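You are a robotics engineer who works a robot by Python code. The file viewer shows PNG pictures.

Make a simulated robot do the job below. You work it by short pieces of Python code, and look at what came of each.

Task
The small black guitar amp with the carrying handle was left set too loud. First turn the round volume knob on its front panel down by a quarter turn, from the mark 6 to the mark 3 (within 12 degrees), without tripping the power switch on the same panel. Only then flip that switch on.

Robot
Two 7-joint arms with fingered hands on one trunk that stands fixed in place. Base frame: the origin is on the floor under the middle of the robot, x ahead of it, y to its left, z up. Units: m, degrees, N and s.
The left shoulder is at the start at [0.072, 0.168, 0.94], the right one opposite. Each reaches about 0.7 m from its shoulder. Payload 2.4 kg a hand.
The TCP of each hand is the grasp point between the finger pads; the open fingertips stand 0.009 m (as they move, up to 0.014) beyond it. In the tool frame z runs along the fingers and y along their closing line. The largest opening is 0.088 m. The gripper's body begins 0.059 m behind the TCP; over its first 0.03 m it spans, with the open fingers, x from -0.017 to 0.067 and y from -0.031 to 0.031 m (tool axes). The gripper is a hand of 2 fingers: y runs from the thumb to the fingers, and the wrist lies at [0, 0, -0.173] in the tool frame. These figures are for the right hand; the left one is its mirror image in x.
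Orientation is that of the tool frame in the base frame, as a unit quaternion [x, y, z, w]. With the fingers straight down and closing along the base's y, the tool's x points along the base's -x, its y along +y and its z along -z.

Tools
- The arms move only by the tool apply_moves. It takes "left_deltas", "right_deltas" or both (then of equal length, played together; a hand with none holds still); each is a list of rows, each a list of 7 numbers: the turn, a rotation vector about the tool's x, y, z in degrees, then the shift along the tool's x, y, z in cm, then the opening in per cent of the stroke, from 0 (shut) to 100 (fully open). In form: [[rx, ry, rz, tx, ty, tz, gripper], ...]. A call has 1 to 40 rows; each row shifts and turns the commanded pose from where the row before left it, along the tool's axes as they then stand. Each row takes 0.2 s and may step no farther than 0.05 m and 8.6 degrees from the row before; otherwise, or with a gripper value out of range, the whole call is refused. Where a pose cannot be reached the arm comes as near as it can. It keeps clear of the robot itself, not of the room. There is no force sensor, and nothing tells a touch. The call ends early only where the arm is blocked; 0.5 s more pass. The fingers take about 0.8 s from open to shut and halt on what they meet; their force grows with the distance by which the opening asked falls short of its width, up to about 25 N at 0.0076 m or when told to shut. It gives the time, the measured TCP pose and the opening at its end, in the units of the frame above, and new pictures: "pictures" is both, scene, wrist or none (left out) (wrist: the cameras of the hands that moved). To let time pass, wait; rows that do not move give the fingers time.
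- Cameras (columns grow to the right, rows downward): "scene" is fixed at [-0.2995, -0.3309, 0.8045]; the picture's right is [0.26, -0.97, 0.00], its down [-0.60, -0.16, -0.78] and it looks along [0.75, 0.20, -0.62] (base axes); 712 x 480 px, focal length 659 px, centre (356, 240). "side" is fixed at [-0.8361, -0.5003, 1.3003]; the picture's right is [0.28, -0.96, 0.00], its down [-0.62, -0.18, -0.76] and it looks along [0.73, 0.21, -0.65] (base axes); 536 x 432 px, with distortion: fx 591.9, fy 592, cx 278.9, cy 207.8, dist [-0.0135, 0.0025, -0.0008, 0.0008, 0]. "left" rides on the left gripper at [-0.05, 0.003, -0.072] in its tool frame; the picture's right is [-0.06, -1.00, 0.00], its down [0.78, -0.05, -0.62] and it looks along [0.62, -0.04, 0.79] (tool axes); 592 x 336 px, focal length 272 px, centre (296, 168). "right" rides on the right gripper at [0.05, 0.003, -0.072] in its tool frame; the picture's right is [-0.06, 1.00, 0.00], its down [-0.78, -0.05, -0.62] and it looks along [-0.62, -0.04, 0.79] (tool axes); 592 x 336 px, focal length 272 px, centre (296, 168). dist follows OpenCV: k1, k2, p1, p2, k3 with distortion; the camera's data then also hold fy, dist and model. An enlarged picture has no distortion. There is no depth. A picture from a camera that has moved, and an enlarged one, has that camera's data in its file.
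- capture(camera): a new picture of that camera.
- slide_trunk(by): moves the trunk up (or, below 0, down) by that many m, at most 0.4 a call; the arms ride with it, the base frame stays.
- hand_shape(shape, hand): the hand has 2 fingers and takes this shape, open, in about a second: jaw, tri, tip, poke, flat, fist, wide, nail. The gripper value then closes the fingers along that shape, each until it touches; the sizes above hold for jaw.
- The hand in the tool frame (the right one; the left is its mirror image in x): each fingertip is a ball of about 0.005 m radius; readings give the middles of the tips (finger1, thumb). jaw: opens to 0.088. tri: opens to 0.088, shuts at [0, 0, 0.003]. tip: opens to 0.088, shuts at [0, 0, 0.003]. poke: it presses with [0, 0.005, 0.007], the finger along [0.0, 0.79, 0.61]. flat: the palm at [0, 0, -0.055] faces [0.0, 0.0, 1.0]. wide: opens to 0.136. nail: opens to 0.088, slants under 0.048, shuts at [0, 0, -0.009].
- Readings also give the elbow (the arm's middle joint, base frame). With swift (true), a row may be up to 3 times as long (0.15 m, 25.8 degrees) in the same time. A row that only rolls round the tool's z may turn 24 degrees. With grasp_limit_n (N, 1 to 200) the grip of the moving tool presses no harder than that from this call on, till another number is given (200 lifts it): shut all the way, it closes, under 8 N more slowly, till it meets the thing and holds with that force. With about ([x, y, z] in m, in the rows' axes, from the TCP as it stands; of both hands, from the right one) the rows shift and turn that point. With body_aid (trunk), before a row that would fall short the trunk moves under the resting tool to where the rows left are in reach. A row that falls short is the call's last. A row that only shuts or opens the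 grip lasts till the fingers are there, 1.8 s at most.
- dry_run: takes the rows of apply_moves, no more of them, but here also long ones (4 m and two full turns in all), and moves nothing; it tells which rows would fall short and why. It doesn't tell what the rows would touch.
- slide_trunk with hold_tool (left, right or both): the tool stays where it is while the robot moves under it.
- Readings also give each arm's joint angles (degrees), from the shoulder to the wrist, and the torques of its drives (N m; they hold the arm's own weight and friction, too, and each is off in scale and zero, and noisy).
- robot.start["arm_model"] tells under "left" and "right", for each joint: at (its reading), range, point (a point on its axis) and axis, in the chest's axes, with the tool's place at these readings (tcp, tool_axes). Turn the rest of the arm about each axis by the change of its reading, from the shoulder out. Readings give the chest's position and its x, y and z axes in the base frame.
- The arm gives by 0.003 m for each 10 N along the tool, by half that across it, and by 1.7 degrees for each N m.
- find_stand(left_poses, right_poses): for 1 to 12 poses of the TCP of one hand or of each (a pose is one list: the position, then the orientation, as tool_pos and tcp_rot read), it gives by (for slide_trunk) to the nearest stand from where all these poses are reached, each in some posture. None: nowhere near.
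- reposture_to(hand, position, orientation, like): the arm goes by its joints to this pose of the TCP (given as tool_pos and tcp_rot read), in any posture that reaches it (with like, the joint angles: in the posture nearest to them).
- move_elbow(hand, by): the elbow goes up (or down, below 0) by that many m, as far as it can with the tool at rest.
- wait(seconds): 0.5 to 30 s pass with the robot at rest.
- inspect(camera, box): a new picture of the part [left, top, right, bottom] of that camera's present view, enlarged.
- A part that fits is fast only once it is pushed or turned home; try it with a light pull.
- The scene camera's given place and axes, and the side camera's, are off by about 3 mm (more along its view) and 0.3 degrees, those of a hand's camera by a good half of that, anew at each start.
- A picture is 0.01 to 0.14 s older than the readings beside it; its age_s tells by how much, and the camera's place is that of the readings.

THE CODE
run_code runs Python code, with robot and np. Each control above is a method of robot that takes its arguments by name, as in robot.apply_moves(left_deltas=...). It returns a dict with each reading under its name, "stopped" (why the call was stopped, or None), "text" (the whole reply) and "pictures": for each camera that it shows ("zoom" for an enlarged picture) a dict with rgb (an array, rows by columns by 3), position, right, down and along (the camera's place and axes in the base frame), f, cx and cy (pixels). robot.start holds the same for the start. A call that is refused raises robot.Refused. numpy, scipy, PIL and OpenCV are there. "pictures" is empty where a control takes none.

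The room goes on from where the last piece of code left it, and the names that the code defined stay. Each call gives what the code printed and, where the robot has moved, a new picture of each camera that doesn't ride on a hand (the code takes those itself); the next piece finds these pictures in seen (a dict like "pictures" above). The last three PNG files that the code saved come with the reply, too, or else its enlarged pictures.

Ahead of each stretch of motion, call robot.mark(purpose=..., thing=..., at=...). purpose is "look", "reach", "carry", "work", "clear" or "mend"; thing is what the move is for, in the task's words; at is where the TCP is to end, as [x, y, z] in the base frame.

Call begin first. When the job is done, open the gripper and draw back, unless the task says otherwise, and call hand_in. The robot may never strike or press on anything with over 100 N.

Request:
begin()

```text
The code runs in /workdir/runs/start0.
time_s: 0.0
left_tool_pos: [0.245, -0.0242, 0.4789]
left_tcp_rot: [-0.001, 1.0, 0.001, -0.001]
left_width: 0.0877
left_shape: jaw
left_fingertips: [[0.0004, 0.0489, 0.003], [-0.0003, -0.0503, 0.0029]]
left_joint angles: [2.2, -4.7, -37.8, 96.6, -9.7, -91.6, 126.7]
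left_joint torques: [1.44, -3.8, -0.58, 2.53, 0.01, -0.02, -0.01]
left_elbow: [0.0481, 0.1285, 0.6722]
right_tool_pos: [0.1849, -0.2371, 0.4557]
right_tcp_rot: [0.0, 1.0, 0.001, -0.001]
right_width: 0.0879
right_shape: jaw
right_fingertips: [[0.0, 0.0489, 0.0035], [0.0008, -0.0491, 0.0031]]
right_joint angles: [-18.3, 41.6, -19.1, 111.7, 24.0, -67.7, -59.4]
right_joint torques: [-0.55, 3.73, 1.53, 1.6, 0.01, -0.02, 0.01]
right_elbow: [-0.0112, -0.3412, 0.7467]
trunk travel left (down, up): [-0.172, 0.678]
chest position: [0.0542, -0.0004, 0.944]
chest axes: [[0.9778, -0.0001, -0.2097], [0.0004, 1.0, 0.0013], [0.2097, -0.0014, 0.9778]]
at 0 s; pictures: scene, side
```

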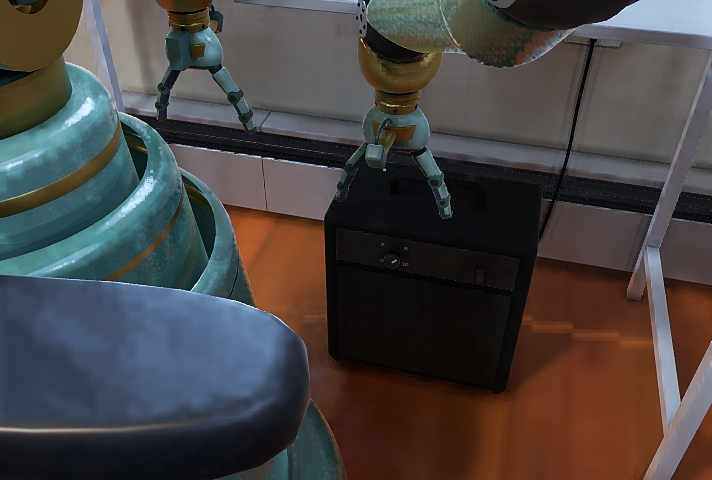

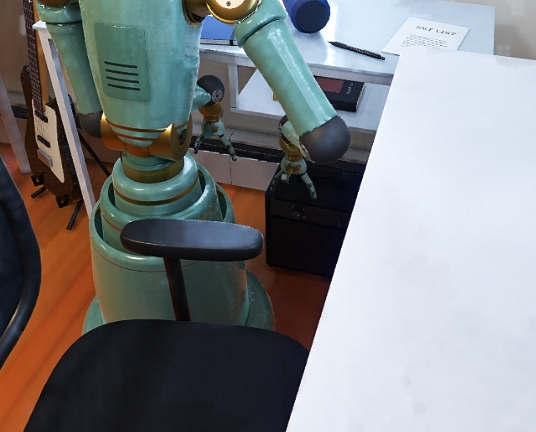

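```python
from PIL import Image
print(robot.start.keys())
print(robot.start["arm_model"])
r=robot.inspect(camera="scene", box=[325,210,535,310])
Image.fromarray(r["pictures"]["zoom"]["rgb"]).save("z1.png")
print({k:v for k,v in r["pictures"]["zoom"].items() if k!='rgb'})
r=robot.inspect(camera="scene", box=[365,230,425,285])
Image.fromarray(r["pictures"]["zoom"]["rgb"]).save("z2.png")
r=robot.capture(camera="right")
Image.fromarray(r["pictures"]["right"]["rgb"]).save("z3.png")
print({k:v for k,v in r["pictures"]["right"].items() if k!='rgb'})
```

```text
dict_keys(['stopped', 'text', 'time_s', 'left_tool_pos', 'left_tcp_rot', 'left_width', 'left_shape', 'left_fingertips', 'left_joint angles', 'left_joint torques', 'left_elbow', 'right_tool_pos', 'right_tcp_rot', 'right_width', 'right_shape', 'right_fingertips', 'right_joint angles', 'right_joint torques', 'right_elbow', 'trunk travel left (down, up)', 'chest position', 'chest axes', 'pictures', 'arm_model'])
{'left': {'at': [2.16, -4.68, -37.84, 96.64, -9.71, -91.6, 126.71], 'range': [[-66.0, 170.0], [-23.0, 147.0], [-147.0, 147.0], [2.0, 144.0], [-164.0, 164.0], [-115.0, 115.0], [-172.0, 172.0]], 'point': [[0.0183, 0.1049, 0.0], [0.0183, 0.169, -0.0001], [0.0215, 0.1623, -0.0809], [0.0505, 0.1298, -0.2671], [0.1162, 0.0779, -0.2783], [0.2481, -0.0236, -0.245], [0.2596, -0.0237, -0.2987]], 'axis': [[-0.0003, -1.0, 0.0013], [0.9992, -0.0002, 0.0395], [-0.0393, 0.0829, 0.9958], [-0.6158, -0.7868, 0.0412], [-0.7771, 0.5979, -0.1965], [-0.585, -0.8014, -0.1247], [-0.2102, 0.0014, 0.9777]], 'slides': [False, False, False, False, False, False, False], 'tcp': [0.2844, -0.0239, -0.4142], 'tool_axes': [[-0.9777, 0.0004, -0.2102], [0.0007, 1.0, -0.0013], [0.2102, -0.0014, -0.9777]]}, 'right': {'at': [-18.29, 41.57, -19.07, 111.68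, 23.98, -67.75, -59.37], 'range': [[-66.0, 170.0], [-23.0, 147.0], [-147.0, 147.0], [2.0, 144.0], [-164.0, 164.0], [-115.0, 115.0], [-172.0, 172.0]], 'point': [[0.0182, -0.1025, 0.0002], [0.0182, -0.1666, 0.0003], [-0.0008, -0.2205, -0.0573], [-0.0222, -0.3396, -0.2054], [0.0488, -0.3164, -0.2449], [0.1944, -0.2363, -0.2794], [0.2059, -0.2364, -0.3332]], 'axis': [[-0.0003, -1.0, 0.0013], [-0.95, 0.0007, 0.3121], [-0.2337, -0.6644, -0.7099], [0.506, -0.7065, 0.4947], [0.8579, 0.4718, -0.2037], [0.4988, -0.8599, 0.1087], [0.2102, -0.0016, -0.9777]], 'slides': [False, False, False, False, False, False, False], 'tcp': [0.2308, -0.2366, -0.4487], 'tool_axes': [[-0.9777, -0.0011, -0.2102], [-0.0007, 1.0, -0.0018], [0.2102, -0.0016, -0.9777]]}}
{'position': array([-0.2995, -0.3309,  0.8045]), 'right': array([ 0.2607, -0.9654,  0.    ]), 'down': array([-0.602 , -0.1626, -0.7817]), 'along': array([ 0.7547,  0.2038, -0.6236]), 'f': 2235.7, 'cx': 105.1, 'cy': 172.2, 'age_s': 0.088}
{'position': array([ 0.1367, -0.2355,  0.5286]), 'right': array([0.0619, 0.9981, 0.003 ]), 'down': array([ 0.7847, -0.0506,  0.6179]), 'along': array([ 0.6168, -0.0359, -0.7863]), 'f': 272.5, 'cx': 296.0, 'cy': 168.0, 'age_s': 0.036}
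at 0 s; pictures: z1.png, z2.png, z3.png
```

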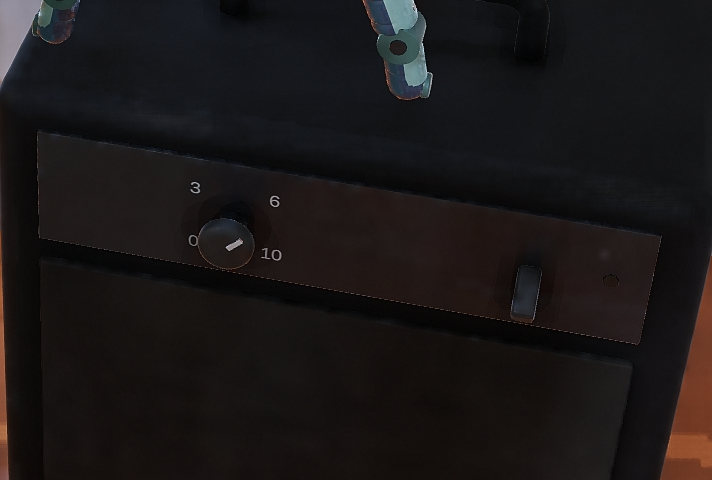

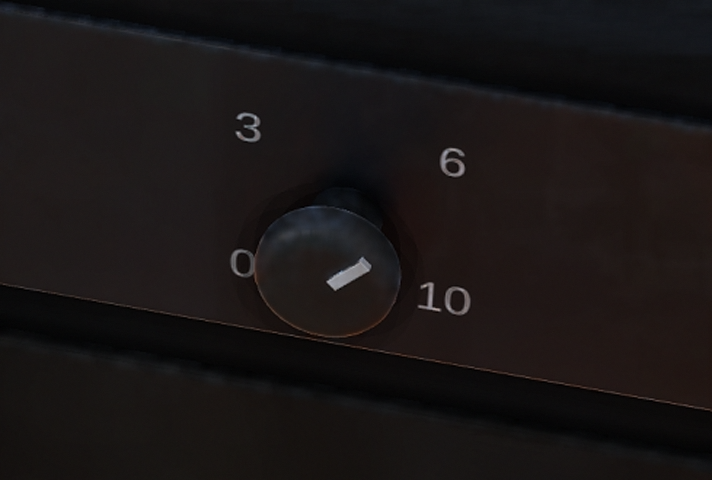

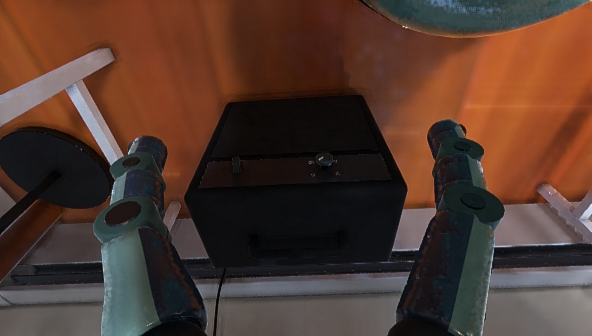

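```python
Z={}
def zoom(cam,box,name,gain=1.0,gamma=1.0):
    r=robot.inspect(camera=cam, box=box)
    p=r["pictures"]["zoom"]; Z[name]=p
    im=(np.clip((p["rgb"]/255.)**gamma*gain,0,1)*255).astype(np.uint8)
    Image.fromarray(im).save(name+".png")
    print(name,p["rgb"].shape,{k:v for k,v in p.items() if k!='rgb'})
    return p
zoom("right",[190,130,400,230],"r1",1.2,0.6)
zoom("right",[295,140,355,190],"r2",1.2,0.6)
zoom("right",[210,140,270,190],"r3",1.2,0.6)
```

```text
r1 (336, 592, 3) {'position': array([ 0.1367, -0.2355,  0.5286]), 'right': array([0.0619, 0.9981, 0.003 ]), 'down': array([ 0.7847, -0.0506,  0.6179]), 'along': array([ 0.6168, -0.0359, -0.7863]), 'f': 768.3, 'cx': 298.8, 'cy': 134.2, 'age_s': 0.036}
r2 (336, 592, 3) {'position': array([ 0.1367, -0.2355,  0.5286]), 'right': array([0.0619, 0.9981, 0.003 ]), 'down': array([ 0.7847, -0.0506,  0.6179]), 'along': array([ 0.6168, -0.0359, -0.7863]), 'f': 1831.5, 'cx': 101.1, 'cy': 188.2, 'age_s': 0.036}
r3 (336, 592, 3) {'position': array([ 0.1367, -0.2355,  0.5286]), 'right': array([0.0619, 0.9981, 0.003 ]), 'down': array([ 0.7847, -0.0506,  0.6179]), 'along': array([ 0.6168, -0.0359, -0.7863]), 'f': 1831.5, 'cx': 672.3, 'cy': 188.2, 'age_s': 0.036}
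at 0 s; pictures: r1.png, r2.png, r3.png
```

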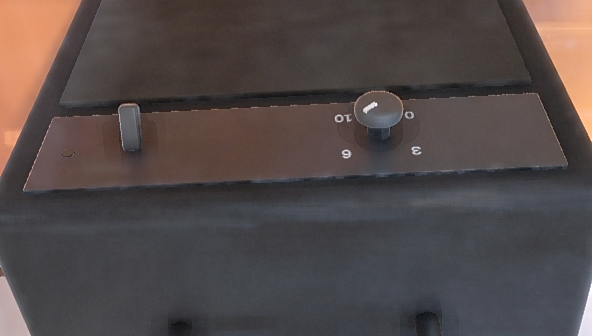

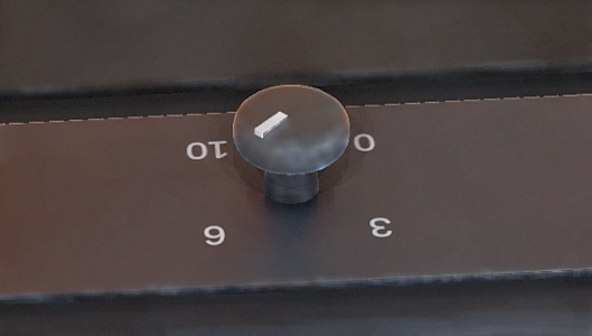

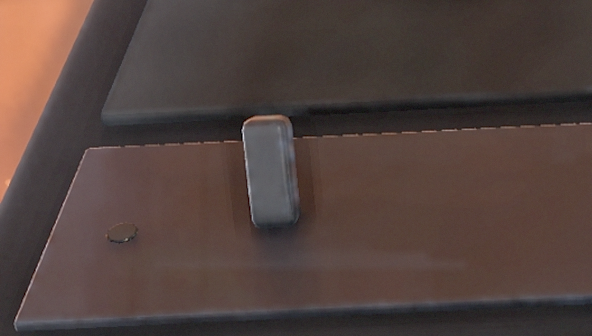

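```python
zoom("scene",[450,250,520,300],"s3",1.2,0.6)
zoom("scene",[365,232,425,277],"s2",1.2,0.6)
r=robot.capture(camera="left")
Image.fromarray(r["pictures"]["left"]["rgb"]).save("l.png")
```

```text
s3 (480, 712, 3) {'position': array([-0.2995, -0.3309,  0.8045]), 'right': array([ 0.2607, -0.9654,  0.    ]), 'down': array([-0.602 , -0.1626, -0.7817]), 'along': array([ 0.7547,  0.2038, -0.6236]), 'f': 6330.2, 'cx': -882.4, 'cy': -96.0, 'age_s': 0.088}
s2 (480, 712, 3) {'position': array([-0.2995, -0.3309,  0.8045]), 'right': array([ 0.2607, -0.9654,  0.    ]), 'down': array([-0.602 , -0.1626, -0.7817]), 'along': array([ 0.7547,  0.2038, -0.6236]), 'f': 7033.5, 'cx': -60.0, 'cy': 85.3, 'age_s': 0.088}
at 0 s; pictures: s3.png, s2.png, l.png
```

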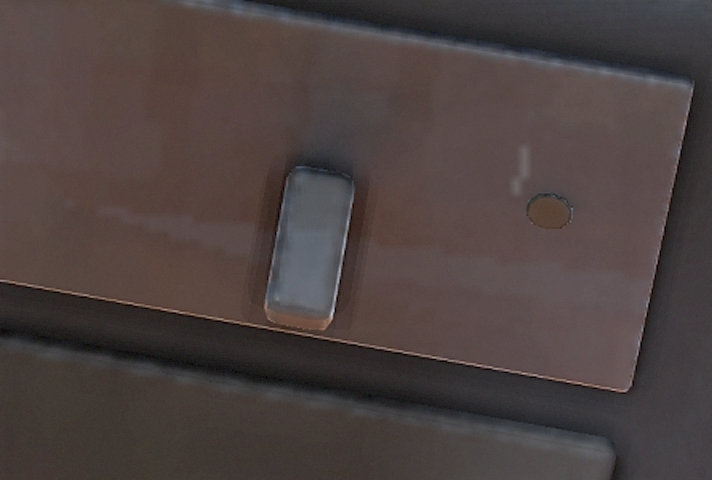

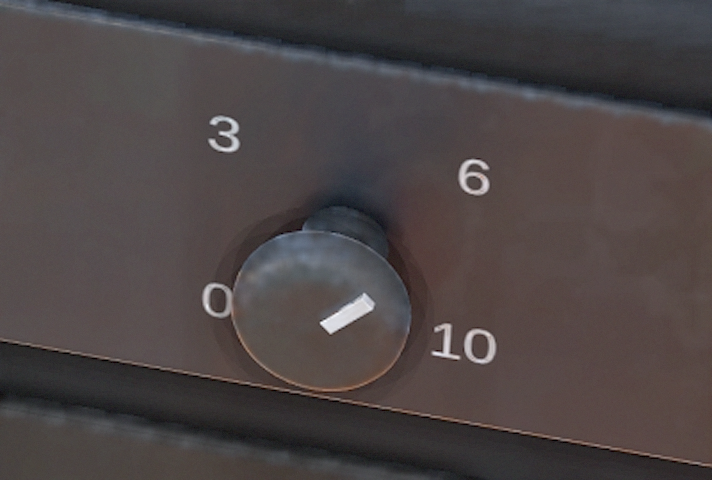

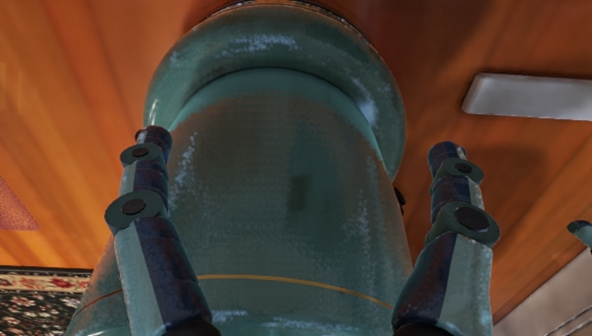

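```python
def ray(p,uv):
    d=p["along"]+p["right"]*(uv[0]-p["cx"])/p["f"]+p["down"]*(uv[1]-p["cy"])/p["f"]
    return np.array(p["position"]),d/np.linalg.norm(d)
def tri(*obs):
    A=np.zeros((3,3));b=np.zeros(3);R=[]
    for p,uv in obs:
        o,d=ray(p,uv);M=np.eye(3)-np.outer(d,d);A+=M;b+=M@o;R.append((o,M))
    x=np.linalg.solve(A,b)
    return x.round(4),[round(float(np.linalg.norm(M@(x-o))),4) for o,M in R]
def proj(p,x):
    v=np.array(x)-p["position"]; z=v@p["along"]
    return np.array([p["cx"]+p["f"]*(v@p["right"])/z,p["cy"]+p["f"]*(v@p["down"])/z])
zoom("scene",[325,210,535,310],"s1",1.2,0.6)
for n,a,b in [("knobface",("s2",(321,310)),("r2",(291,127))),
 ("3",("s2",(225,134)),("r2",(380,227))),
 ("6",("s2",(474,177)),("r2",(214,235))),
 ("10",("s2",(464,344)),("r2",(207,150))),
 ("0",("s2",(217,300)),("r2",(364,142))),
 ("led",("s3",(549,211)),("r3",(122,233))),
 ("TR",("s3",(693,83)),("r3",(16,329))),
 ("BR",("s3",(630,391)),("r3",(86,149))),
 ("TL",("s1",(38,131)),("r1",(568,166))),
 ("BL",("s1",(39,238)),("r1",(538,93))),
 ("swtip",("s3",(298,318)),("r3",(266,120))),
 ("swbase",("s3",(321,170)),("r3",(275,224))),
 ]:
    print(n,tri((Z[a[0]],a[1]),(Z[b[0]],b[1])))
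zoom("scene",[300,150,580,420],"s0",1.2,0.6)
zoom("side",[240,130,400,290],"d0",1.2,0.6)
```

```text
s1 (480, 712, 3) {'position': array([-0.2995, -0.3309,  0.8045]), 'right': array([ 0.2607, -0.9654,  0.    ]), 'down': array([-0.602 , -0.1626, -0.7817]), 'along': array([ 0.7547,  0.2038, -0.6236]), 'f': 2235.7, 'cx': 105.1, 'cy': 172.2, 'age_s': 0.088}
knobface (array([ 0.3396, -0.2091,  0.2528]), [0.0029, 0.0029])
3 (array([ 0.3558, -0.1932,  0.2639]), [0.0031, 0.0031])
6 (array([ 0.3511, -0.2247,  0.2685]), [0.003, 0.003])
10 (array([ 0.353 , -0.2246,  0.2402]), [0.003, 0.003])
0 (array([ 0.3562, -0.1929,  0.2369]), [0.0032, 0.0032])
led (array([ 0.3484, -0.3506,  0.2607]), [0.0023, 0.0023])
TR (array([ 0.3504, -0.365 ,  0.2842]), [0.0022, 0.0022])
BR (array([ 0.3502, -0.3654,  0.2307]), [0.0024, 0.0024])
TL (array([ 0.3711, -0.1244,  0.2643]), [0.0024, 0.0024])
BL (array([ 0.3653, -0.1261,  0.2143]), [0.0027, 0.0027])
swtip (array([ 0.3327, -0.3217,  0.2487]), [0.0025, 0.0025])
swbase (array([ 0.3477, -0.3211,  0.2615]), [0.0023, 0.0023])
s0 (480, 712, 3) {'position': array([-0.2995, -0.3309,  0.8045]), 'right': array([ 0.2607, -0.9654,  0.    ]), 'down': array([-0.602 , -0.1626, -0.7817]), 'along': array([ 0.7547,  0.2038, -0.6236]), 'f': 1172.3, 'cx': 206.7, 'cy': 160.0, 'age_s': 0.088}
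d0 (434, 536, 3) {'position': array([-0.8361, -0.5003,  1.3003]), 'right': array([ 0.2809, -0.9597,  0.    ]), 'down': array([-0.6195, -0.1813, -0.7638]), 'along': array([ 0.733 ,  0.2145, -0.6455]), 'f': 1604.2, 'cx': 156.6, 'cy': 210.8, 'age_s': 0.092}
at 0 s; pictures: s1.png, s0.png, d0.png
```

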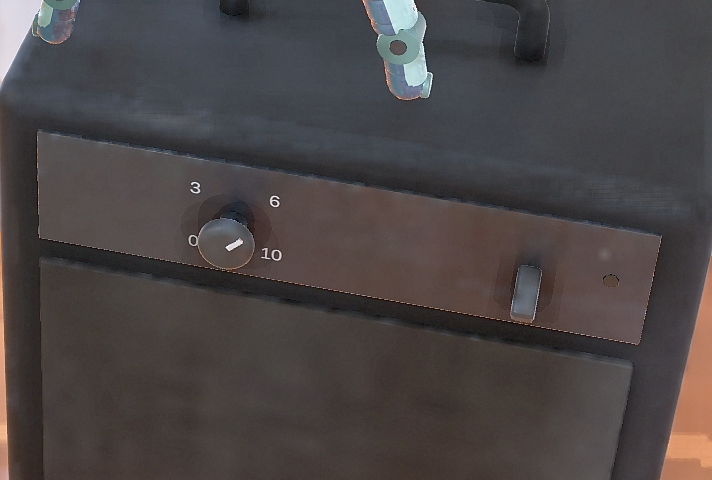

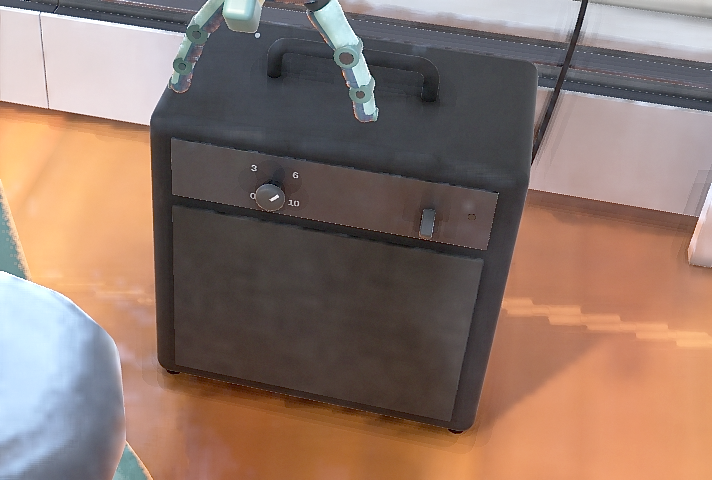

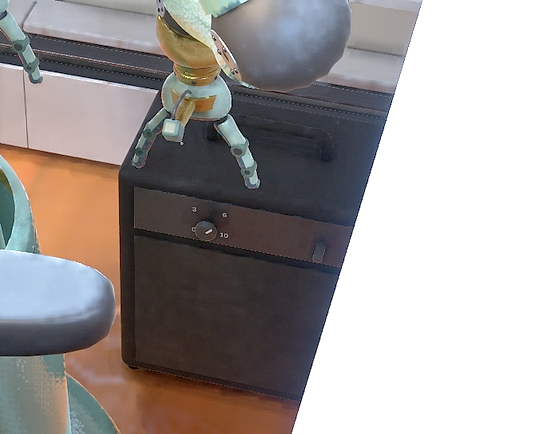

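```python
from scipy.optimize import least_squares
from scipy.spatial.transform import Rotation as Rot
zoom("side",[270,190,345,240],"d1",1.3,0.6)
zoom("scene",[325,170,365,210],"f1",1.0,0.8)
zoom("scene",[425,185,465,225],"f2",1.0,0.8)
```

```text
d1 (434, 536, 3) {'position': array([-0.8361, -0.5003,  1.3003]), 'right': array([ 0.2809, -0.9597,  0.    ]), 'down': array([-0.6195, -0.1813, -0.7638]), 'along': array([ 0.733 ,  0.2145, -0.6455]), 'f': 4231.7, 'cx': 63.5, 'cy': 165.2, 'age_s': 0.092}
f1 (480, 712, 3) {'position': array([-0.2995, -0.3309,  0.8045]), 'right': array([ 0.2607, -0.9654,  0.    ]), 'down': array([-0.602 , -0.1626, -0.7817]), 'along': array([ 0.7547,  0.2038, -0.6236]), 'f': 7912.7, 'cx': 488.0, 'cy': 840.0, 'age_s': 0.088}
f2 (480, 712, 3) {'position': array([-0.2995, -0.3309,  0.8045]), 'right': array([ 0.2607, -0.9654,  0.    ]), 'down': array([-0.602 , -0.1626, -0.7817]), 'along': array([ 0.7547,  0.2038, -0.6236]), 'f': 7912.7, 'cx': -712.0, 'cy': 660.0, 'age_s': 0.088}
at 0 s; pictures: d1.png, f1.png, f2.png
```

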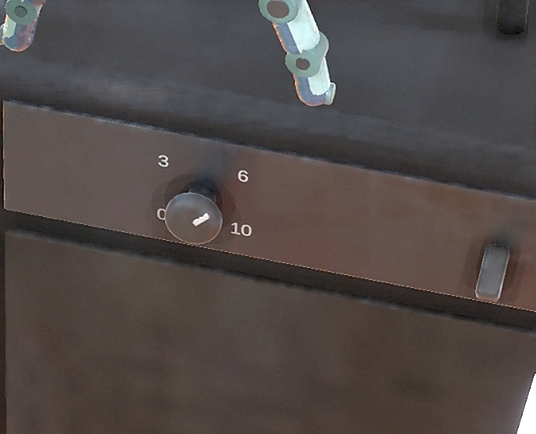

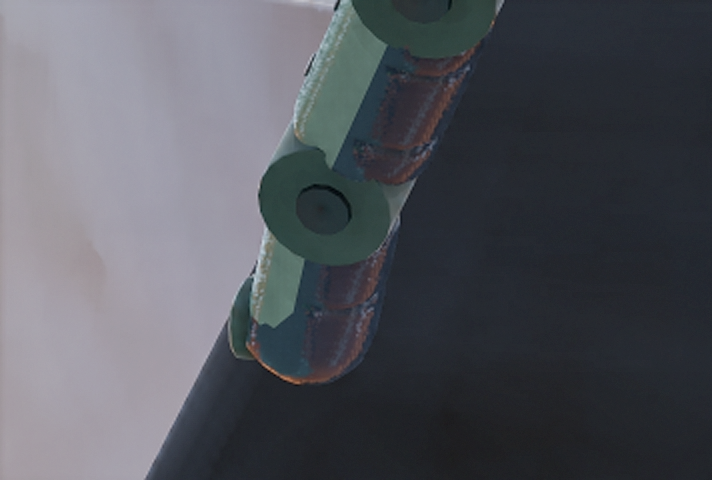

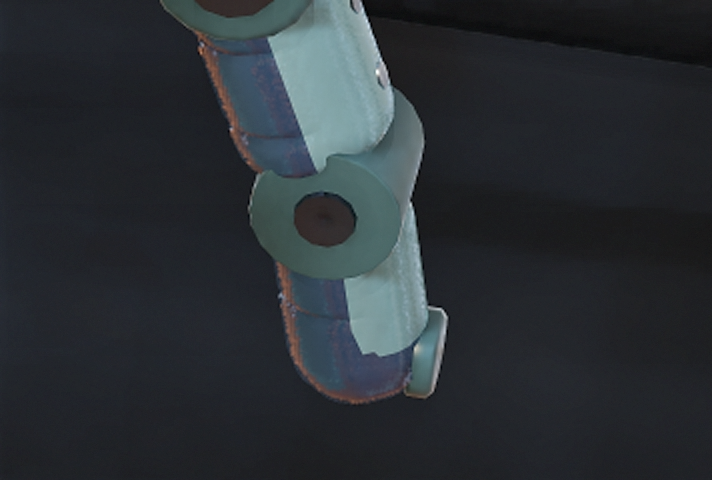

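```python
S=robot.start
R0=Rot.from_quat(S["right_tcp_rot"]); P0=np.array(S["right_tool_pos"])
tips=[P0+R0.apply(t) for t in S["right_fingertips"]]
print(proj(Z["f1"],tips[0]),proj(Z["f2"],tips[1]),proj(Z["d1"],tips[0]),proj(Z["d1"],tips[1]))
# panel frame: origin = knob axis on the panel; u to the viewer's right, v up, n out of the panel
names=["x","y","z","yaw","hk","uL","uR","vT","vB","u3","v3","u6","v6","u10","v10","u0","v0","uled","vled","usw","vtip","ntip","vfoot_n","ufl","ufr"]
x0=dict(x=.353,y=-.209,z=.253,yaw=0,hk=.018,uL=-.08,uR=.16,vT=.025,vB=-.025,u3=-.016,v3=.016,u6=.016,v6=.016,u10=.016,v10=-.016,u0=-.016,v0=-.016,uled=.14,vled=0,usw=.11,vtip=-.01,ntip=.018,vfoot_n=-.015,ufl=-.08,ufr=.16)
def frame(q):
    a=q["yaw"]; n=np.array([-np.cos(a),-np.sin(a),0]); u=np.array([np.sin(a),-np.cos(a),0]); v=np.array([0,0,1.])
    return np.array([q["x"],q["y"],q["z"]]),u,v,n
def pts(q):
    O,u,v,n=frame(q); f=lambda a,b,c=0:O+a*u+b*v+c*n
    return dict(knob=f(0,0,q["hk"]),TL=f(q["uL"],q["vT"]),TR=f(q["uR"],q["vT"]),BL=f(q["uL"],q["vB"]),BR=f(q["uR"],q["vB"]),
      m3=f(q["u3"],q["v3"]),m6=f(q["u6"],q["v6"]),m10=f(q["u10"],q["v10"]),m0=f(q["u0"],q["v0"]),led=f(q["uled"],q["vled"]),
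      swtip=f(q["usw"],q["vtip"],q["ntip"]),fl=f(q["ufl"],-q["z"],q["vfoot_n"]),fr=f(q["ufr"],-q["z"],q["vfoot_n"]),t0=tips[0],t1=tips[1])
OBS=[("knob","s2",(321,310),1),("knob","r2",(291,128),1),("knob","d1",(193,218),1),
("m3","s2",(225,134),1),("m3","r2",(380,227),1),("m3","d1",(163,161),1),
("m6","s2",(474,177),1),("m6","r2",(214,235),1),("m6","d1",(243,176),1),
("m10","s2",(464,344),1),("m10","r2",(207,150),1),("m10","d1",(241,230),1),
("m0","s2",(217,300),1),("m0","r2",(364,142),1),("m0","d1",(161,214),1),
("led","s3",(549,211),1),("led","r3",(122,233),1),
("TR","s3",(693,83),1),("TR","r3",(16,329),1),("BR","s3",(630,391),1),("BR","r3",(86,149),1),
("TL","s1",(38,131),1),("TL","r1",(568,166),1),("TL","d1",(3,101),1),("BL","s1",(39,238),1),("BL","r1",(538,93),1),("BL","d1",(4,209),1),
("swtip","s3",(298,318),2),("swtip","r3",(266,120),2),("swtip","d1",(488,297),2),
("fl","s0",(172,374),3),("fr","s0",(457,433),3),
("t0","f1",(312,330),4),("t1","f2",(350,345),4),("t0","d1",(19,36),4),("t1","d1",(312,89),4)]
camof=lambda k:{"s":0,"f":0,"d":1,"r":2,"h":2}[k[0]]
F0={0:659,1:592,2:272}
def corr(p,c):
    B=np.array([p["right"],p["down"],p["along"]]).T
    B2=B@Rot.from_rotvec(c[3:]).as_matrix()
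    q=dict(p);q["position"]=p["position"]+B@c[:3];q["right"],q["down"],q["along"]=B2.T
    return q
def res(x):
    q=dict(zip(names,x));C=x[len(names):].reshape(3,6);P=pts(q);r=[]
    for n,k,uv,s in OBS:
        c=camof(k);p=corr(Z[k],C[c])
        r+=list((proj(p,P[n])-uv)*F0[c]/p["f"]/(0.3*s))
    for c in range(3):
        k=1 if c<2 else .6
        r+=list(C[c,:3]/(np.array([.003,.003,.005])*k))+list(C[c,3:]/(np.radians(.3)*k))
    r.append((q["vfoot_n"]+.015)/.012)
    return np.array(r)
def fit():
    global q,C,sol
    sol=least_squares(res,np.r_[[x0[n] for n in names],np.zeros(18)],x_scale=0.001)
    q=dict(zip(names,sol.x));C=sol.x[len(names):].reshape(3,6)
    sd=np.sqrt(np.diag(np.linalg.inv(sol.jac.T@sol.jac)))
    print(sol.cost);print({n:(round(q[n],4),round(s,4)) for n,s in zip(names,sd)});print(C.round(4))
fit()
print(res(sol.x).round(1))
```

```text
[340.02260059 331.2959221 ] [393.26663967 350.24322529] [23.96280068 36.68227522] [319.40828262  91.7344812 ]
5.620447921814874
{'x': (np.float64(0.3578), np.float64(0.0033)), 'y': (np.float64(-0.2096), np.float64(0.0012)), 'z': (np.float64(0.2495), np.float64(0.0034)), 'yaw': (np.float64(0.0006), np.float64(0.0036)), 'hk': (np.float64(0.0155), np.float64(0.0017)), 'uL': (np.float64(-0.0795), np.float64(0.0007)), 'uR': (np.float64(0.1591), np.float64(0.0012)), 'vT': (np.float64(0.0271), np.float64(0.0018)), 'vB': (np.float64(-0.0274), np.float64(0.0018)), 'u3': (np.float64(-0.0159), np.float64(0.0005)), 'v3': (np.float64(0.012), np.float64(0.0018)), 'u6': (np.float64(0.0154), np.float64(0.0005)), 'v6': (np.float64(0.0119), np.float64(0.0018)), 'u10': (np.float64(0.0154), np.float64(0.0005)), 'v10': (np.float64(-0.0149), np.float64(0.0018)), 'u0': (np.float64(-0.0161), np.float64(0.0005)), 'v0': (np.float64(-0.0148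), np.float64(0.0018)), 'uled': (np.float64(0.1446), np.float64(0.0011)), 'vled': (np.float64(0.0013), np.float64(0.0018)), 'usw': (np.float64(0.1146), np.float64(0.001)), 'vtip': (np.float64(-0.0092), np.float64(0.0027)), 'ntip': (np.float64(0.0179), np.float64(0.0021)), 'vfoot_n': (np.float64(-0.012), np.float64(0.0042)), 'ufl': (np.float64(-0.0866), np.float64(0.0018)), 'ufr': (np.float64(0.1668), np.float64(0.0018))}
[[ 0.0005  0.0003 -0.0024 -0.0001  0.0038 -0.002 ]
 [ 0.0001  0.0002  0.0005  0.0003  0.0019  0.0003]
 [ 0.0015 -0.0011 -0.0002 -0.0001  0.0013 -0.0002]]
[-0.1  0.  -0.2  0.1 -0.2  0.1  0.1  0.3  0.2  0.3  0.1  0.   0.2  0.3
  0.2  0.3 -0.1  0.1  0.   0.2  0.1  0.1  0.  -0.2  0.2  0.2  0.4  0.2
  0.3  0.1  0.6  0.3  0.7  0.5 -0.1 -0.5 -1.1 -1.2 -0.5 -0.3  0.3  0.4
 -0.6 -0.4  0.6 -0.5 -0.  -0.1  0.4 -0.2 -1.  -0.3  0.1 -0.   0.1  0.1
 -0.   0.1 -0.3  0.   0.  -0.2 -0.   0.1 -0.5 -0.1  0.1  0.3 -0.4  0.1
 -0.1  0.4  0.2  0.1 -0.5 -0.   0.7 -0.4  0.   0.1  0.1  0.1  0.4  0.
  0.8 -0.6 -0.1 -0.   0.4 -0.1  0.2]
at 0 s; pictures: none, as the robot has not moved
```

```python
def ori(pitch,roll,yaw=0):
    # pitch: how far tool z points below level; roll about the base +x (knob axis)
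    Rb=Rot.from_matrix(np.array([[0,0,-1],[0,1,0],[1,0,0]]).T)
    return Rot.from_euler('z',yaw,degrees=True)*Rot.from_euler('y',pitch,degrees=True)*Rb*Rot.from_euler('z',roll,degrees=True)
K=np.array([0.343,-0.2096,0.2495]); SW=np.array([0.343,-0.324,0.232])
for pitch in [0,10,20,30,45]:
  for roll in [90,45,0,180]:
    Ra=ori(pitch,roll)
    poses=[list(K-0.05*Ra.apply([0,0,1]))+list(Ra.as_quat())]+[list(K)+list((Rot.from_euler('x',-a,degrees=True)*Ra).as_quat()) for a in (0,45,90)]
    r=robot.find_stand(right_poses=[[float(v) for v in p] for p in poses])
    print(pitch,roll,r["text"][:200])
```

```text
0 90 by: None
0 45 by: None
0 0 by: None
0 180 by: None
10 90 by: None
10 45 by: None
10 0 by: None
10 180 by: None
20 90 by: None
20 45 by: None
20 0 by: None
20 180 by: None
30 90 by: None
30 45 by: None
30 0 by: None
30 180 by: None
45 90 by: None
45 45 by: None
45 0 by: None
45 180 by: None
at 0 s; pictures: scene, side
```

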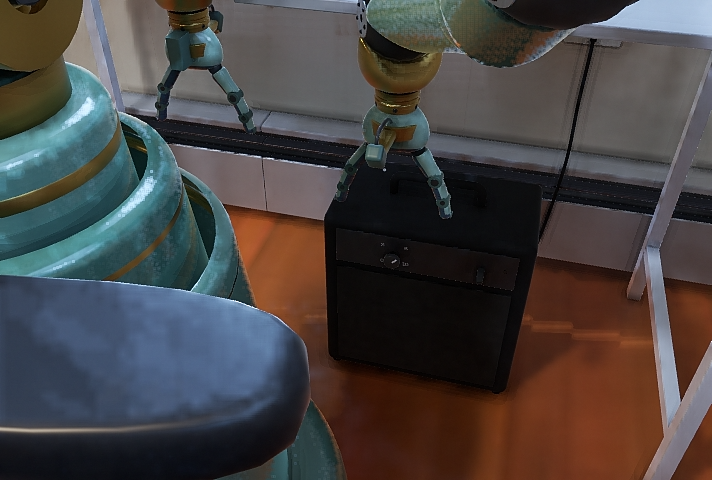

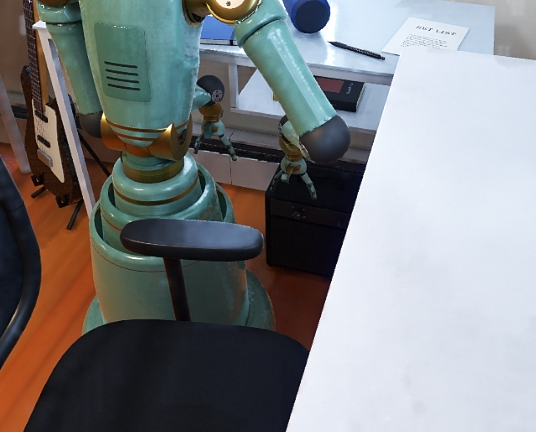

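```python
def stand(plist,hand="right"):
    ps=[[float(v) for v in list(p)+list(Rr.as_quat())] for p,Rr in plist]
    return robot.find_stand(**{hand+"_poses":ps})["text"]
print(ori(0,0).as_matrix().round(2), ori(90,0).as_quat())
for pitch in [0,15,30,45,60,75,90]:
    print(pitch,[stand([(K,ori(pitch,roll))]) for roll in (0,90,180,-90)])
```

```text
[[ 0.  0.  1.]
 [ 0.  1.  0.]
 [-1.  0.  0.]] [0.00000000e+00 1.00000000e+00 0.00000000e+00 1.11022302e-16]
0 ['by: None', 'by: None', 'by: None', 'by: None']
15 ['by: None', 'by: None', 'by: None', 'by: None']
30 ['by: None', 'by: None', 'by: None', 'by: None']
45 ['by: -0.1', 'by: -0.1', 'by: -0.1', 'by: -0.1']
60 ['by: -0.1', 'by: -0.1', 'by: -0.1', 'by: -0.1']
75 ['by: -0.1', 'by: -0.1', 'by: -0.1', 'by: -0.1']
90 ['by: -0.1', 'by: -0.1', 'by: -0.1', 'by: -0.1']
at 0 s; pictures: scene, side
```

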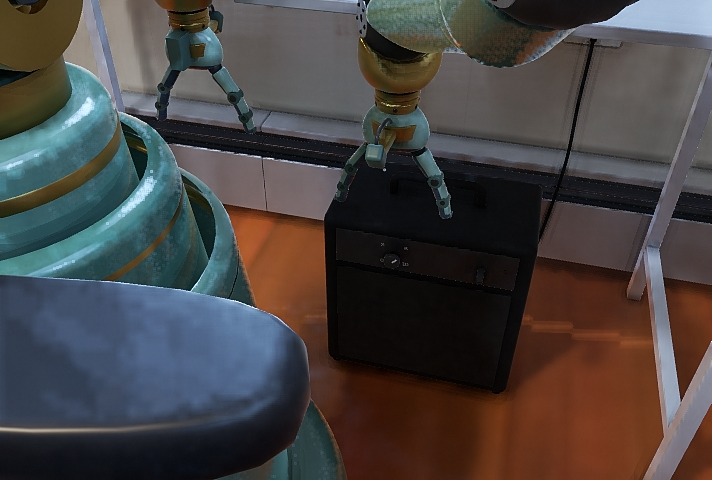

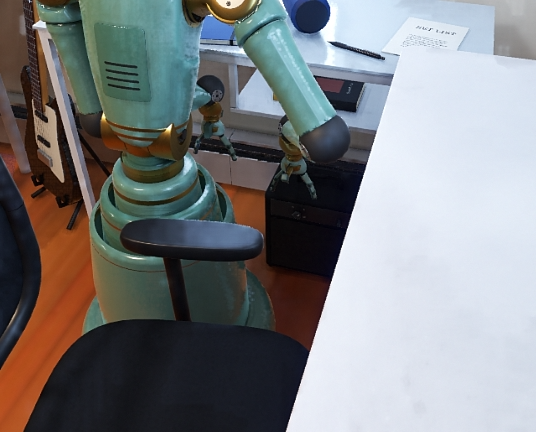

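```python
def rows_to(Pa,Ra,Pb,Rb,g,n=1):
    rows=[];P=np.array(Pa,float);Rc=Ra
    rv=(Ra.inv()*Rb).as_rotvec()
    for i in range(1,n+1):
        Pn=np.array(Pa)+(np.array(Pb)-Pa)*i/n;Rn=Ra*Rot.from_rotvec(rv*i/n)
        rows.append([float(v) for v in list((Rc.inv()*Rn).as_rotvec(degrees=True))+list(Rc.inv().apply(Pn-P)*100)+[g]])
        P,Rc=Pn,Rn
    return rows
for pitch in (0,10,20,30):
    r=robot.dry_run(right_deltas=rows_to(P0,R0,K,ori(pitch,0),100,1))
    print(pitch,r["text"])
zoom("side",[0,0,536,432],"d2",1.0,0.8)
```

```text
0 right hand would fall short: row 1 (row 1: the arm is stretched; short by 0.1 m and 35.0 degrees; no clear posture reaches the last pose from here; with body_aid the robot looks for a place from which the rows are in reach)
right fingertips at the last pose, as now bent (base frame): [[0.348, -0.161, 0.25], [0.347, -0.259, 0.25]]
10 right hand would fall short: row 1 (row 1: the arm is stretched; short by 0.091 m and 28.0 degrees; the last pose is in reach with the trunk moved by -0.15 m; with body_aid the robot looks for a place from which the rows are in reach)
right fingertips at the last pose, as now bent (base frame): [[0.348, -0.161, 0.249], [0.347, -0.259, 0.249]]
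20 right hand would fall short: row 1 (row 1: the arm is stretched; short by 0.082 m and 22.0 degrees; the last pose is in reach with the trunk moved by -0.15 m; with body_aid the robot looks for a place from which the rows are in reach)
right fingertips at the last pose, as now bent (base frame): [[0.348, -0.161, 0.248], [0.347, -0.259, 0.249]]
30 right hand would fall short: row 1 (row 1: the arm is stretched; short by 0.073 m and 17.0 degrees; the last pose is in reach with the trunk moved by -0.15 m; with body_aid the robot looks for a place from which the rows are in reach)
right fingertips at the last pose, as now bent (base frame): [[0.348, -0.161, 0.248], [0.347, -0.259, 0.248]]
d2 (434, 536, 3) {'position': array([-0.8361, -0.5003,  1.3003]), 'right': array([ 0.2809, -0.9597,  0.    ]), 'down': array([-0.6195, -0.1813, -0.7638]), 'along': array([ 0.733 ,  0.2145, -0.6455]), 'f': 588.9, 'cx': 279.2, 'cy': 208.3, 'age_s': 0.092}
at 0 s; pictures: scene, side, d2.png
```

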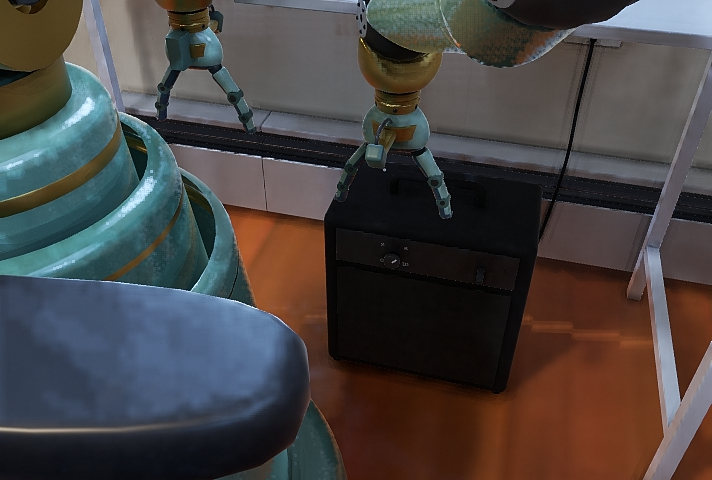

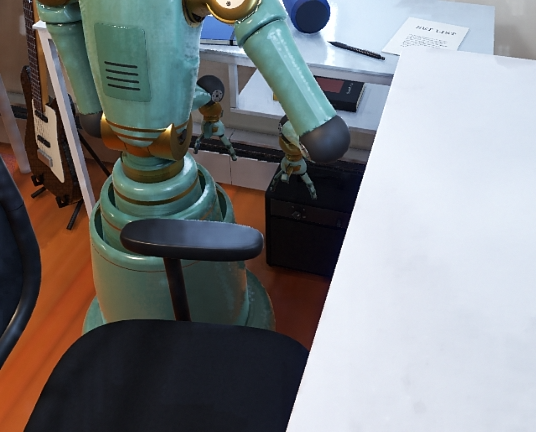

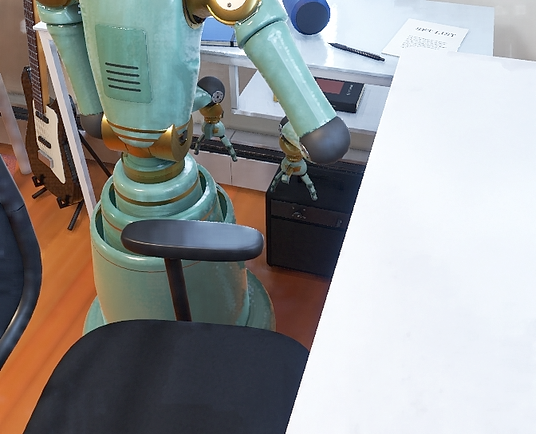

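```python
zoom("side",[170,0,420,200],"d3",1.0,1.0)
zoom("scene",[420,0,712,200],"s4",1.0,0.8)
zoom("scene",[60,0,420,240],"s5",1.0,0.8)
```

```text
d3 (434, 536, 3) {'position': array([-0.8361, -0.5003,  1.3003]), 'right': array([ 0.2809, -0.9597,  0.    ]), 'down': array([-0.6195, -0.1813, -0.7638]), 'along': array([ 0.733 ,  0.2145, -0.6455]), 'f': 1267.3, 'cx': 233.6, 'cy': 447.9, 'age_s': 0.092}
s4 (480, 712, 3) {'position': array([-0.2995, -0.3309,  0.8045]), 'right': array([ 0.2607, -0.9654,  0.    ]), 'down': array([-0.602 , -0.1626, -0.7817]), 'along': array([ 0.7547,  0.2038, -0.6236]), 'f': 1582.5, 'cx': -142.4, 'cy': 576.0, 'age_s': 0.088}
s5 (480, 712, 3) {'position': array([-0.2995, -0.3309,  0.8045]), 'right': array([ 0.2607, -0.9654,  0.    ]), 'down': array([-0.602 , -0.1626, -0.7817]), 'along': array([ 0.7547,  0.2038, -0.6236]), 'f': 1304.1, 'cx': 585.4, 'cy': 474.7, 'age_s': 0.088}
at 0 s; pictures: d3.png, s4.png, s5.png
```

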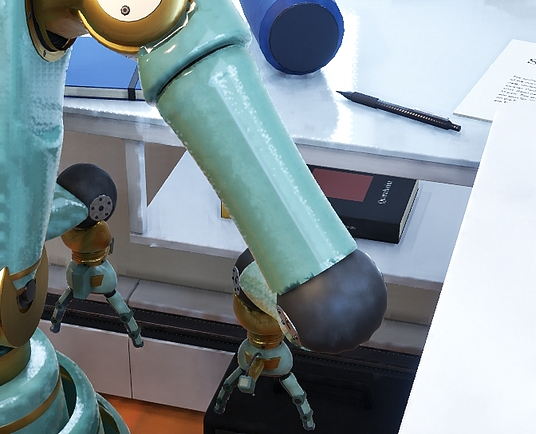

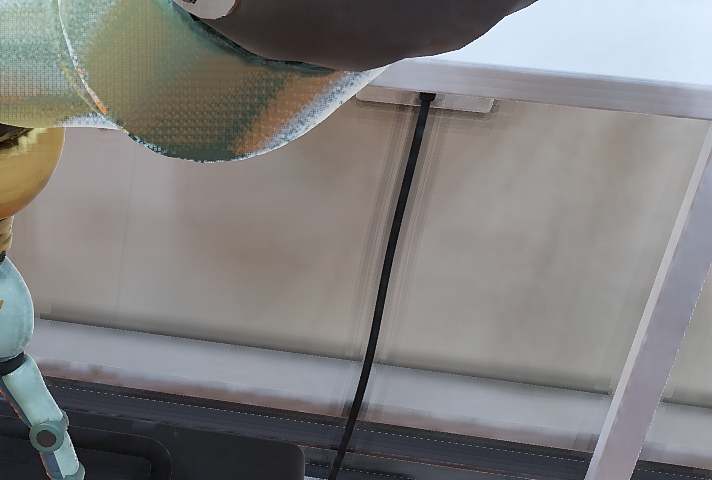

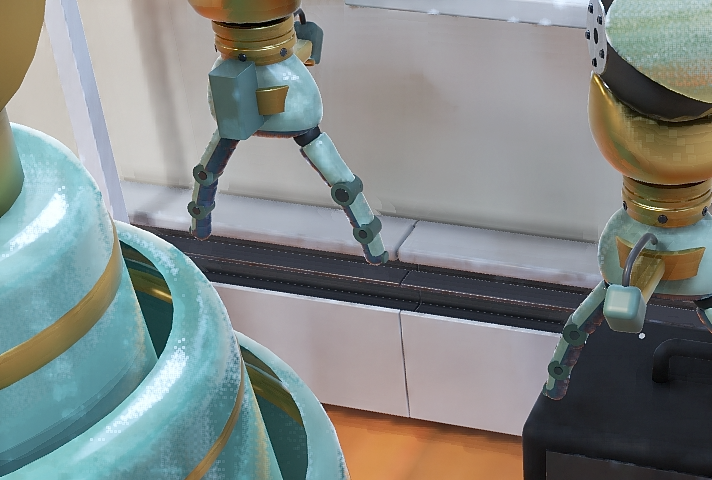

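```python
print("shelf corner",tri((Z["s5"],(346,5)),(Z["d3"],(130,241))))
def onz(p,uv,z):
    o,d=ray(p,uv);return (o+d*(z-o[2])/d[2]).round(3)
def onx(p,uv,x):
    o,d=ray(p,uv);return (o+d*(x-o[0])/d[0]).round(3)
for z in (.5,.55,.6): print(z,onz(Z["s5"],(346,5),z),onz(Z["s4"],(700,118),z),onz(Z["d3"],(130,241),z),onz(Z["d3"],(440,290),z))
for z in (.62,.66,.7,.74): print("top",z,onz(Z["d3"],(65,108),z),onz(Z["d3"],(475,165),z))
for z in (.7,.74,.78): print("table",z,onz(Z["d2"],(400,55),z),onz(Z["d2"],(288,430),z))
sc=robot.start["pictures"]["scene"]
print("legs",onz(sc,(633,299),0),onz(sc,(650,479),0))
import time
t=time.time()
for x in (0.15,0.25,0.35,0.45):
    for z in (0.16,0.13,0.10,0.07):
        r=robot.dry_run(right_deltas=rows_to(P0,R0,[x,-0.30,z],ori(90,0),100,1))
        tx=r["text"];print(x,z,tx[tx.find("degrees;")+9:][:70])
print(time.time()-t)
```

```text
shelf corner (array([ 0.2579, -0.0655,  0.598 ]), [0.0002, 0.0002])
0.5 [0.523 0.06  0.5  ] [ 0.519 -0.532  0.5  ] [ 0.41  -0.005  0.5  ] [ 0.409 -0.383  0.5  ]
0.55 [ 0.388 -0.004  0.55 ] [ 0.384 -0.499  0.55 ] [ 0.333 -0.036  0.55 ] [ 0.331 -0.39   0.55 ]
0.6 [ 0.253 -0.068  0.6  ] [ 0.25  -0.466  0.6  ] [ 0.255 -0.067  0.6  ] [ 0.253 -0.397  0.6  ]
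top 0.62 [0.494 0.103 0.62 ] [ 0.488 -0.397  0.62 ]
top 0.66 [0.416 0.068 0.66 ] [ 0.411 -0.403  0.66 ]
top 0.7 [0.338 0.032 0.7  ] [ 0.333 -0.409  0.7  ]
top 0.74 [ 0.26  -0.003  0.74 ] [ 0.255 -0.415  0.74 ]
table 0.7 [ 0.443 -0.413  0.7  ] [-0.512 -0.415  0.7  ]
table 0.74 [ 0.358 -0.419  0.74 ] [-0.533 -0.421  0.74 ]
table 0.78 [ 0.273 -0.425  0.78 ] [-0.555 -0.427  0.78 ]
legs [ 0.64  -0.582  0.   ] [ 0.28  -0.584  0.   ]
0.15 0.16 the last pose is in reach with the trunk moved by -0.15 m; with body_a
0.15 0.13 the last pose is in reach with the trunk moved by -0.15 m; with body_a
0.15 0.1 no clear posture reaches the last pose from here; with body_aid the ro
0.15 0.07 no clear posture reaches the last pose from here; with body_aid the ro
0.25 0.16 the last pose is in reach with the trunk moved by -0.15 m; with body_a
0.25 0.13 the last pose is in reach with the trunk moved by -0.15 m; with body_a
0.25 0.1 no clear posture reaches the last pose from here; with body_aid the ro
0.25 0.07 no clear posture reaches the last pose from here; with body_aid the ro
0.35 0.16 no clear posture reaches the last pose from here; with body_aid the ro
0.35 0.13 no clear posture reaches the last pose from here; with body_aid the ro
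0.35 0.1 no clear posture reaches the last pose from here; with body_aid the ro
0.35 0.07 no clear posture reaches the last pose from here; with body_aid the ro
0.45 0.16 no clear posture reaches the last pose from here; with body_aid the ro
0.45 0.13 no clear posture reaches the last pose from here; with body_aid the ro
0.45 0.1 no clear posture reaches the last pose from here; with body_aid the ro
0.45 0.07 no clear posture reaches the last pose from here; with body_aid the ro
13.616031169891357
at 0 s; pictures: scene, side
```

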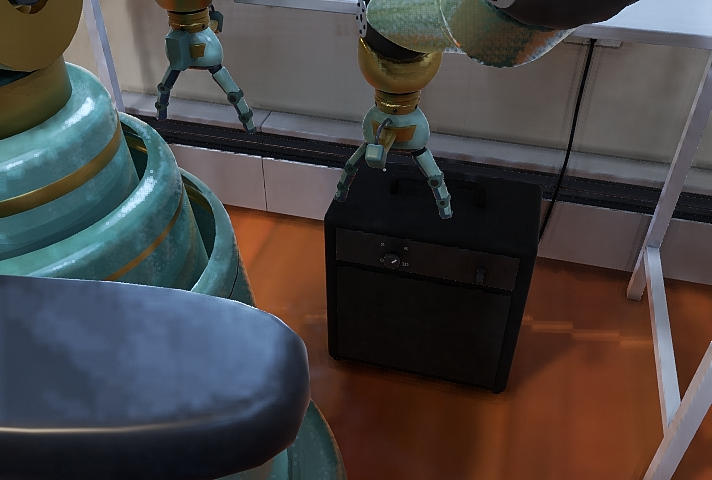

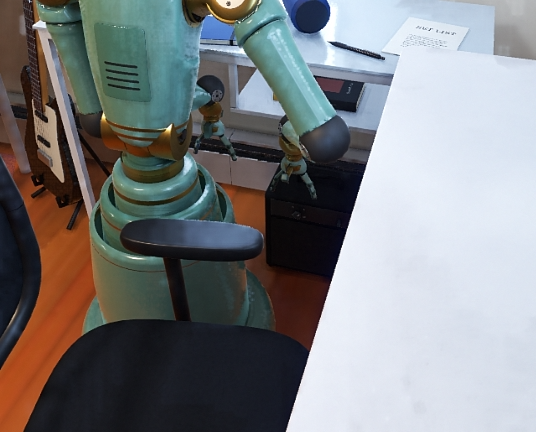

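```python
def reach(P,Rr):
    r=robot.dry_run(right_deltas=rows_to(P0,R0,P,Rr,100,1));tx=r["text"]
    if "would fall short" not in tx: return 0.0
    import re
    m=re.search(r"trunk moved by (-?[0-9.]+) m",tx)
    return float(m.group(1)) if m else None
B=[]
for x,y in [(0.0,-0.35),(0.1,-0.35),(0.2,-0.35),(0.3,-0.35),(0.4,-0.35),(0.25,-0.2),(0.1,-0.5)]:
    lo,hi=0.06,0.26
    for i in range(7):
        m=(lo+hi)/2
        v=reach([x,y,m],ori(90,0))
        if v is None: lo=m
        else: hi=m;vv=v
    B.append([x,y,hi+0.173]);print(B[-1],vv)
B=np.array(B)
s=least_squares(lambda c:np.linalg.norm(B-[c[0],-0.168,c[1]],axis=1)-c[2],[0.1,0.79,0.52]);print(s.x,s.fun)
s=least_squares(lambda c:np.linalg.norm(B-[c[0],-0.168,c[1]],axis=1)-0.522,[0.1,0.79]);print(s.x,s.fun)
```

```text
[0.0, -0.35, 0.308] -0.15
[0.1, -0.35, 0.2955] -0.15
[0.2, -0.35, 0.304875] -0.15
[0.3, -0.35, 0.3345625] -0.15
[0.4, -0.35, 0.3908125] -0.15
[0.25, -0.2, 0.283] -0.15
[0.1, -0.5, 0.3814375] -0.15
[0.10894245 0.78797655 0.5248399 ] [-8.28698393e-05  2.66864229e-04 -6.23743635e-04 -2.34065881e-04
  1.15119591e-04  4.43396598e-04  1.15298938e-04]
[0.10935175 0.78482632] [-3.72203249e-05  1.60608879e-04 -7.56895736e-04 -2.64183733e-04
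  3.47867797e-04  1.45175817e-04  5.26548925e-04]
at 0 s; pictures: scene, side
```

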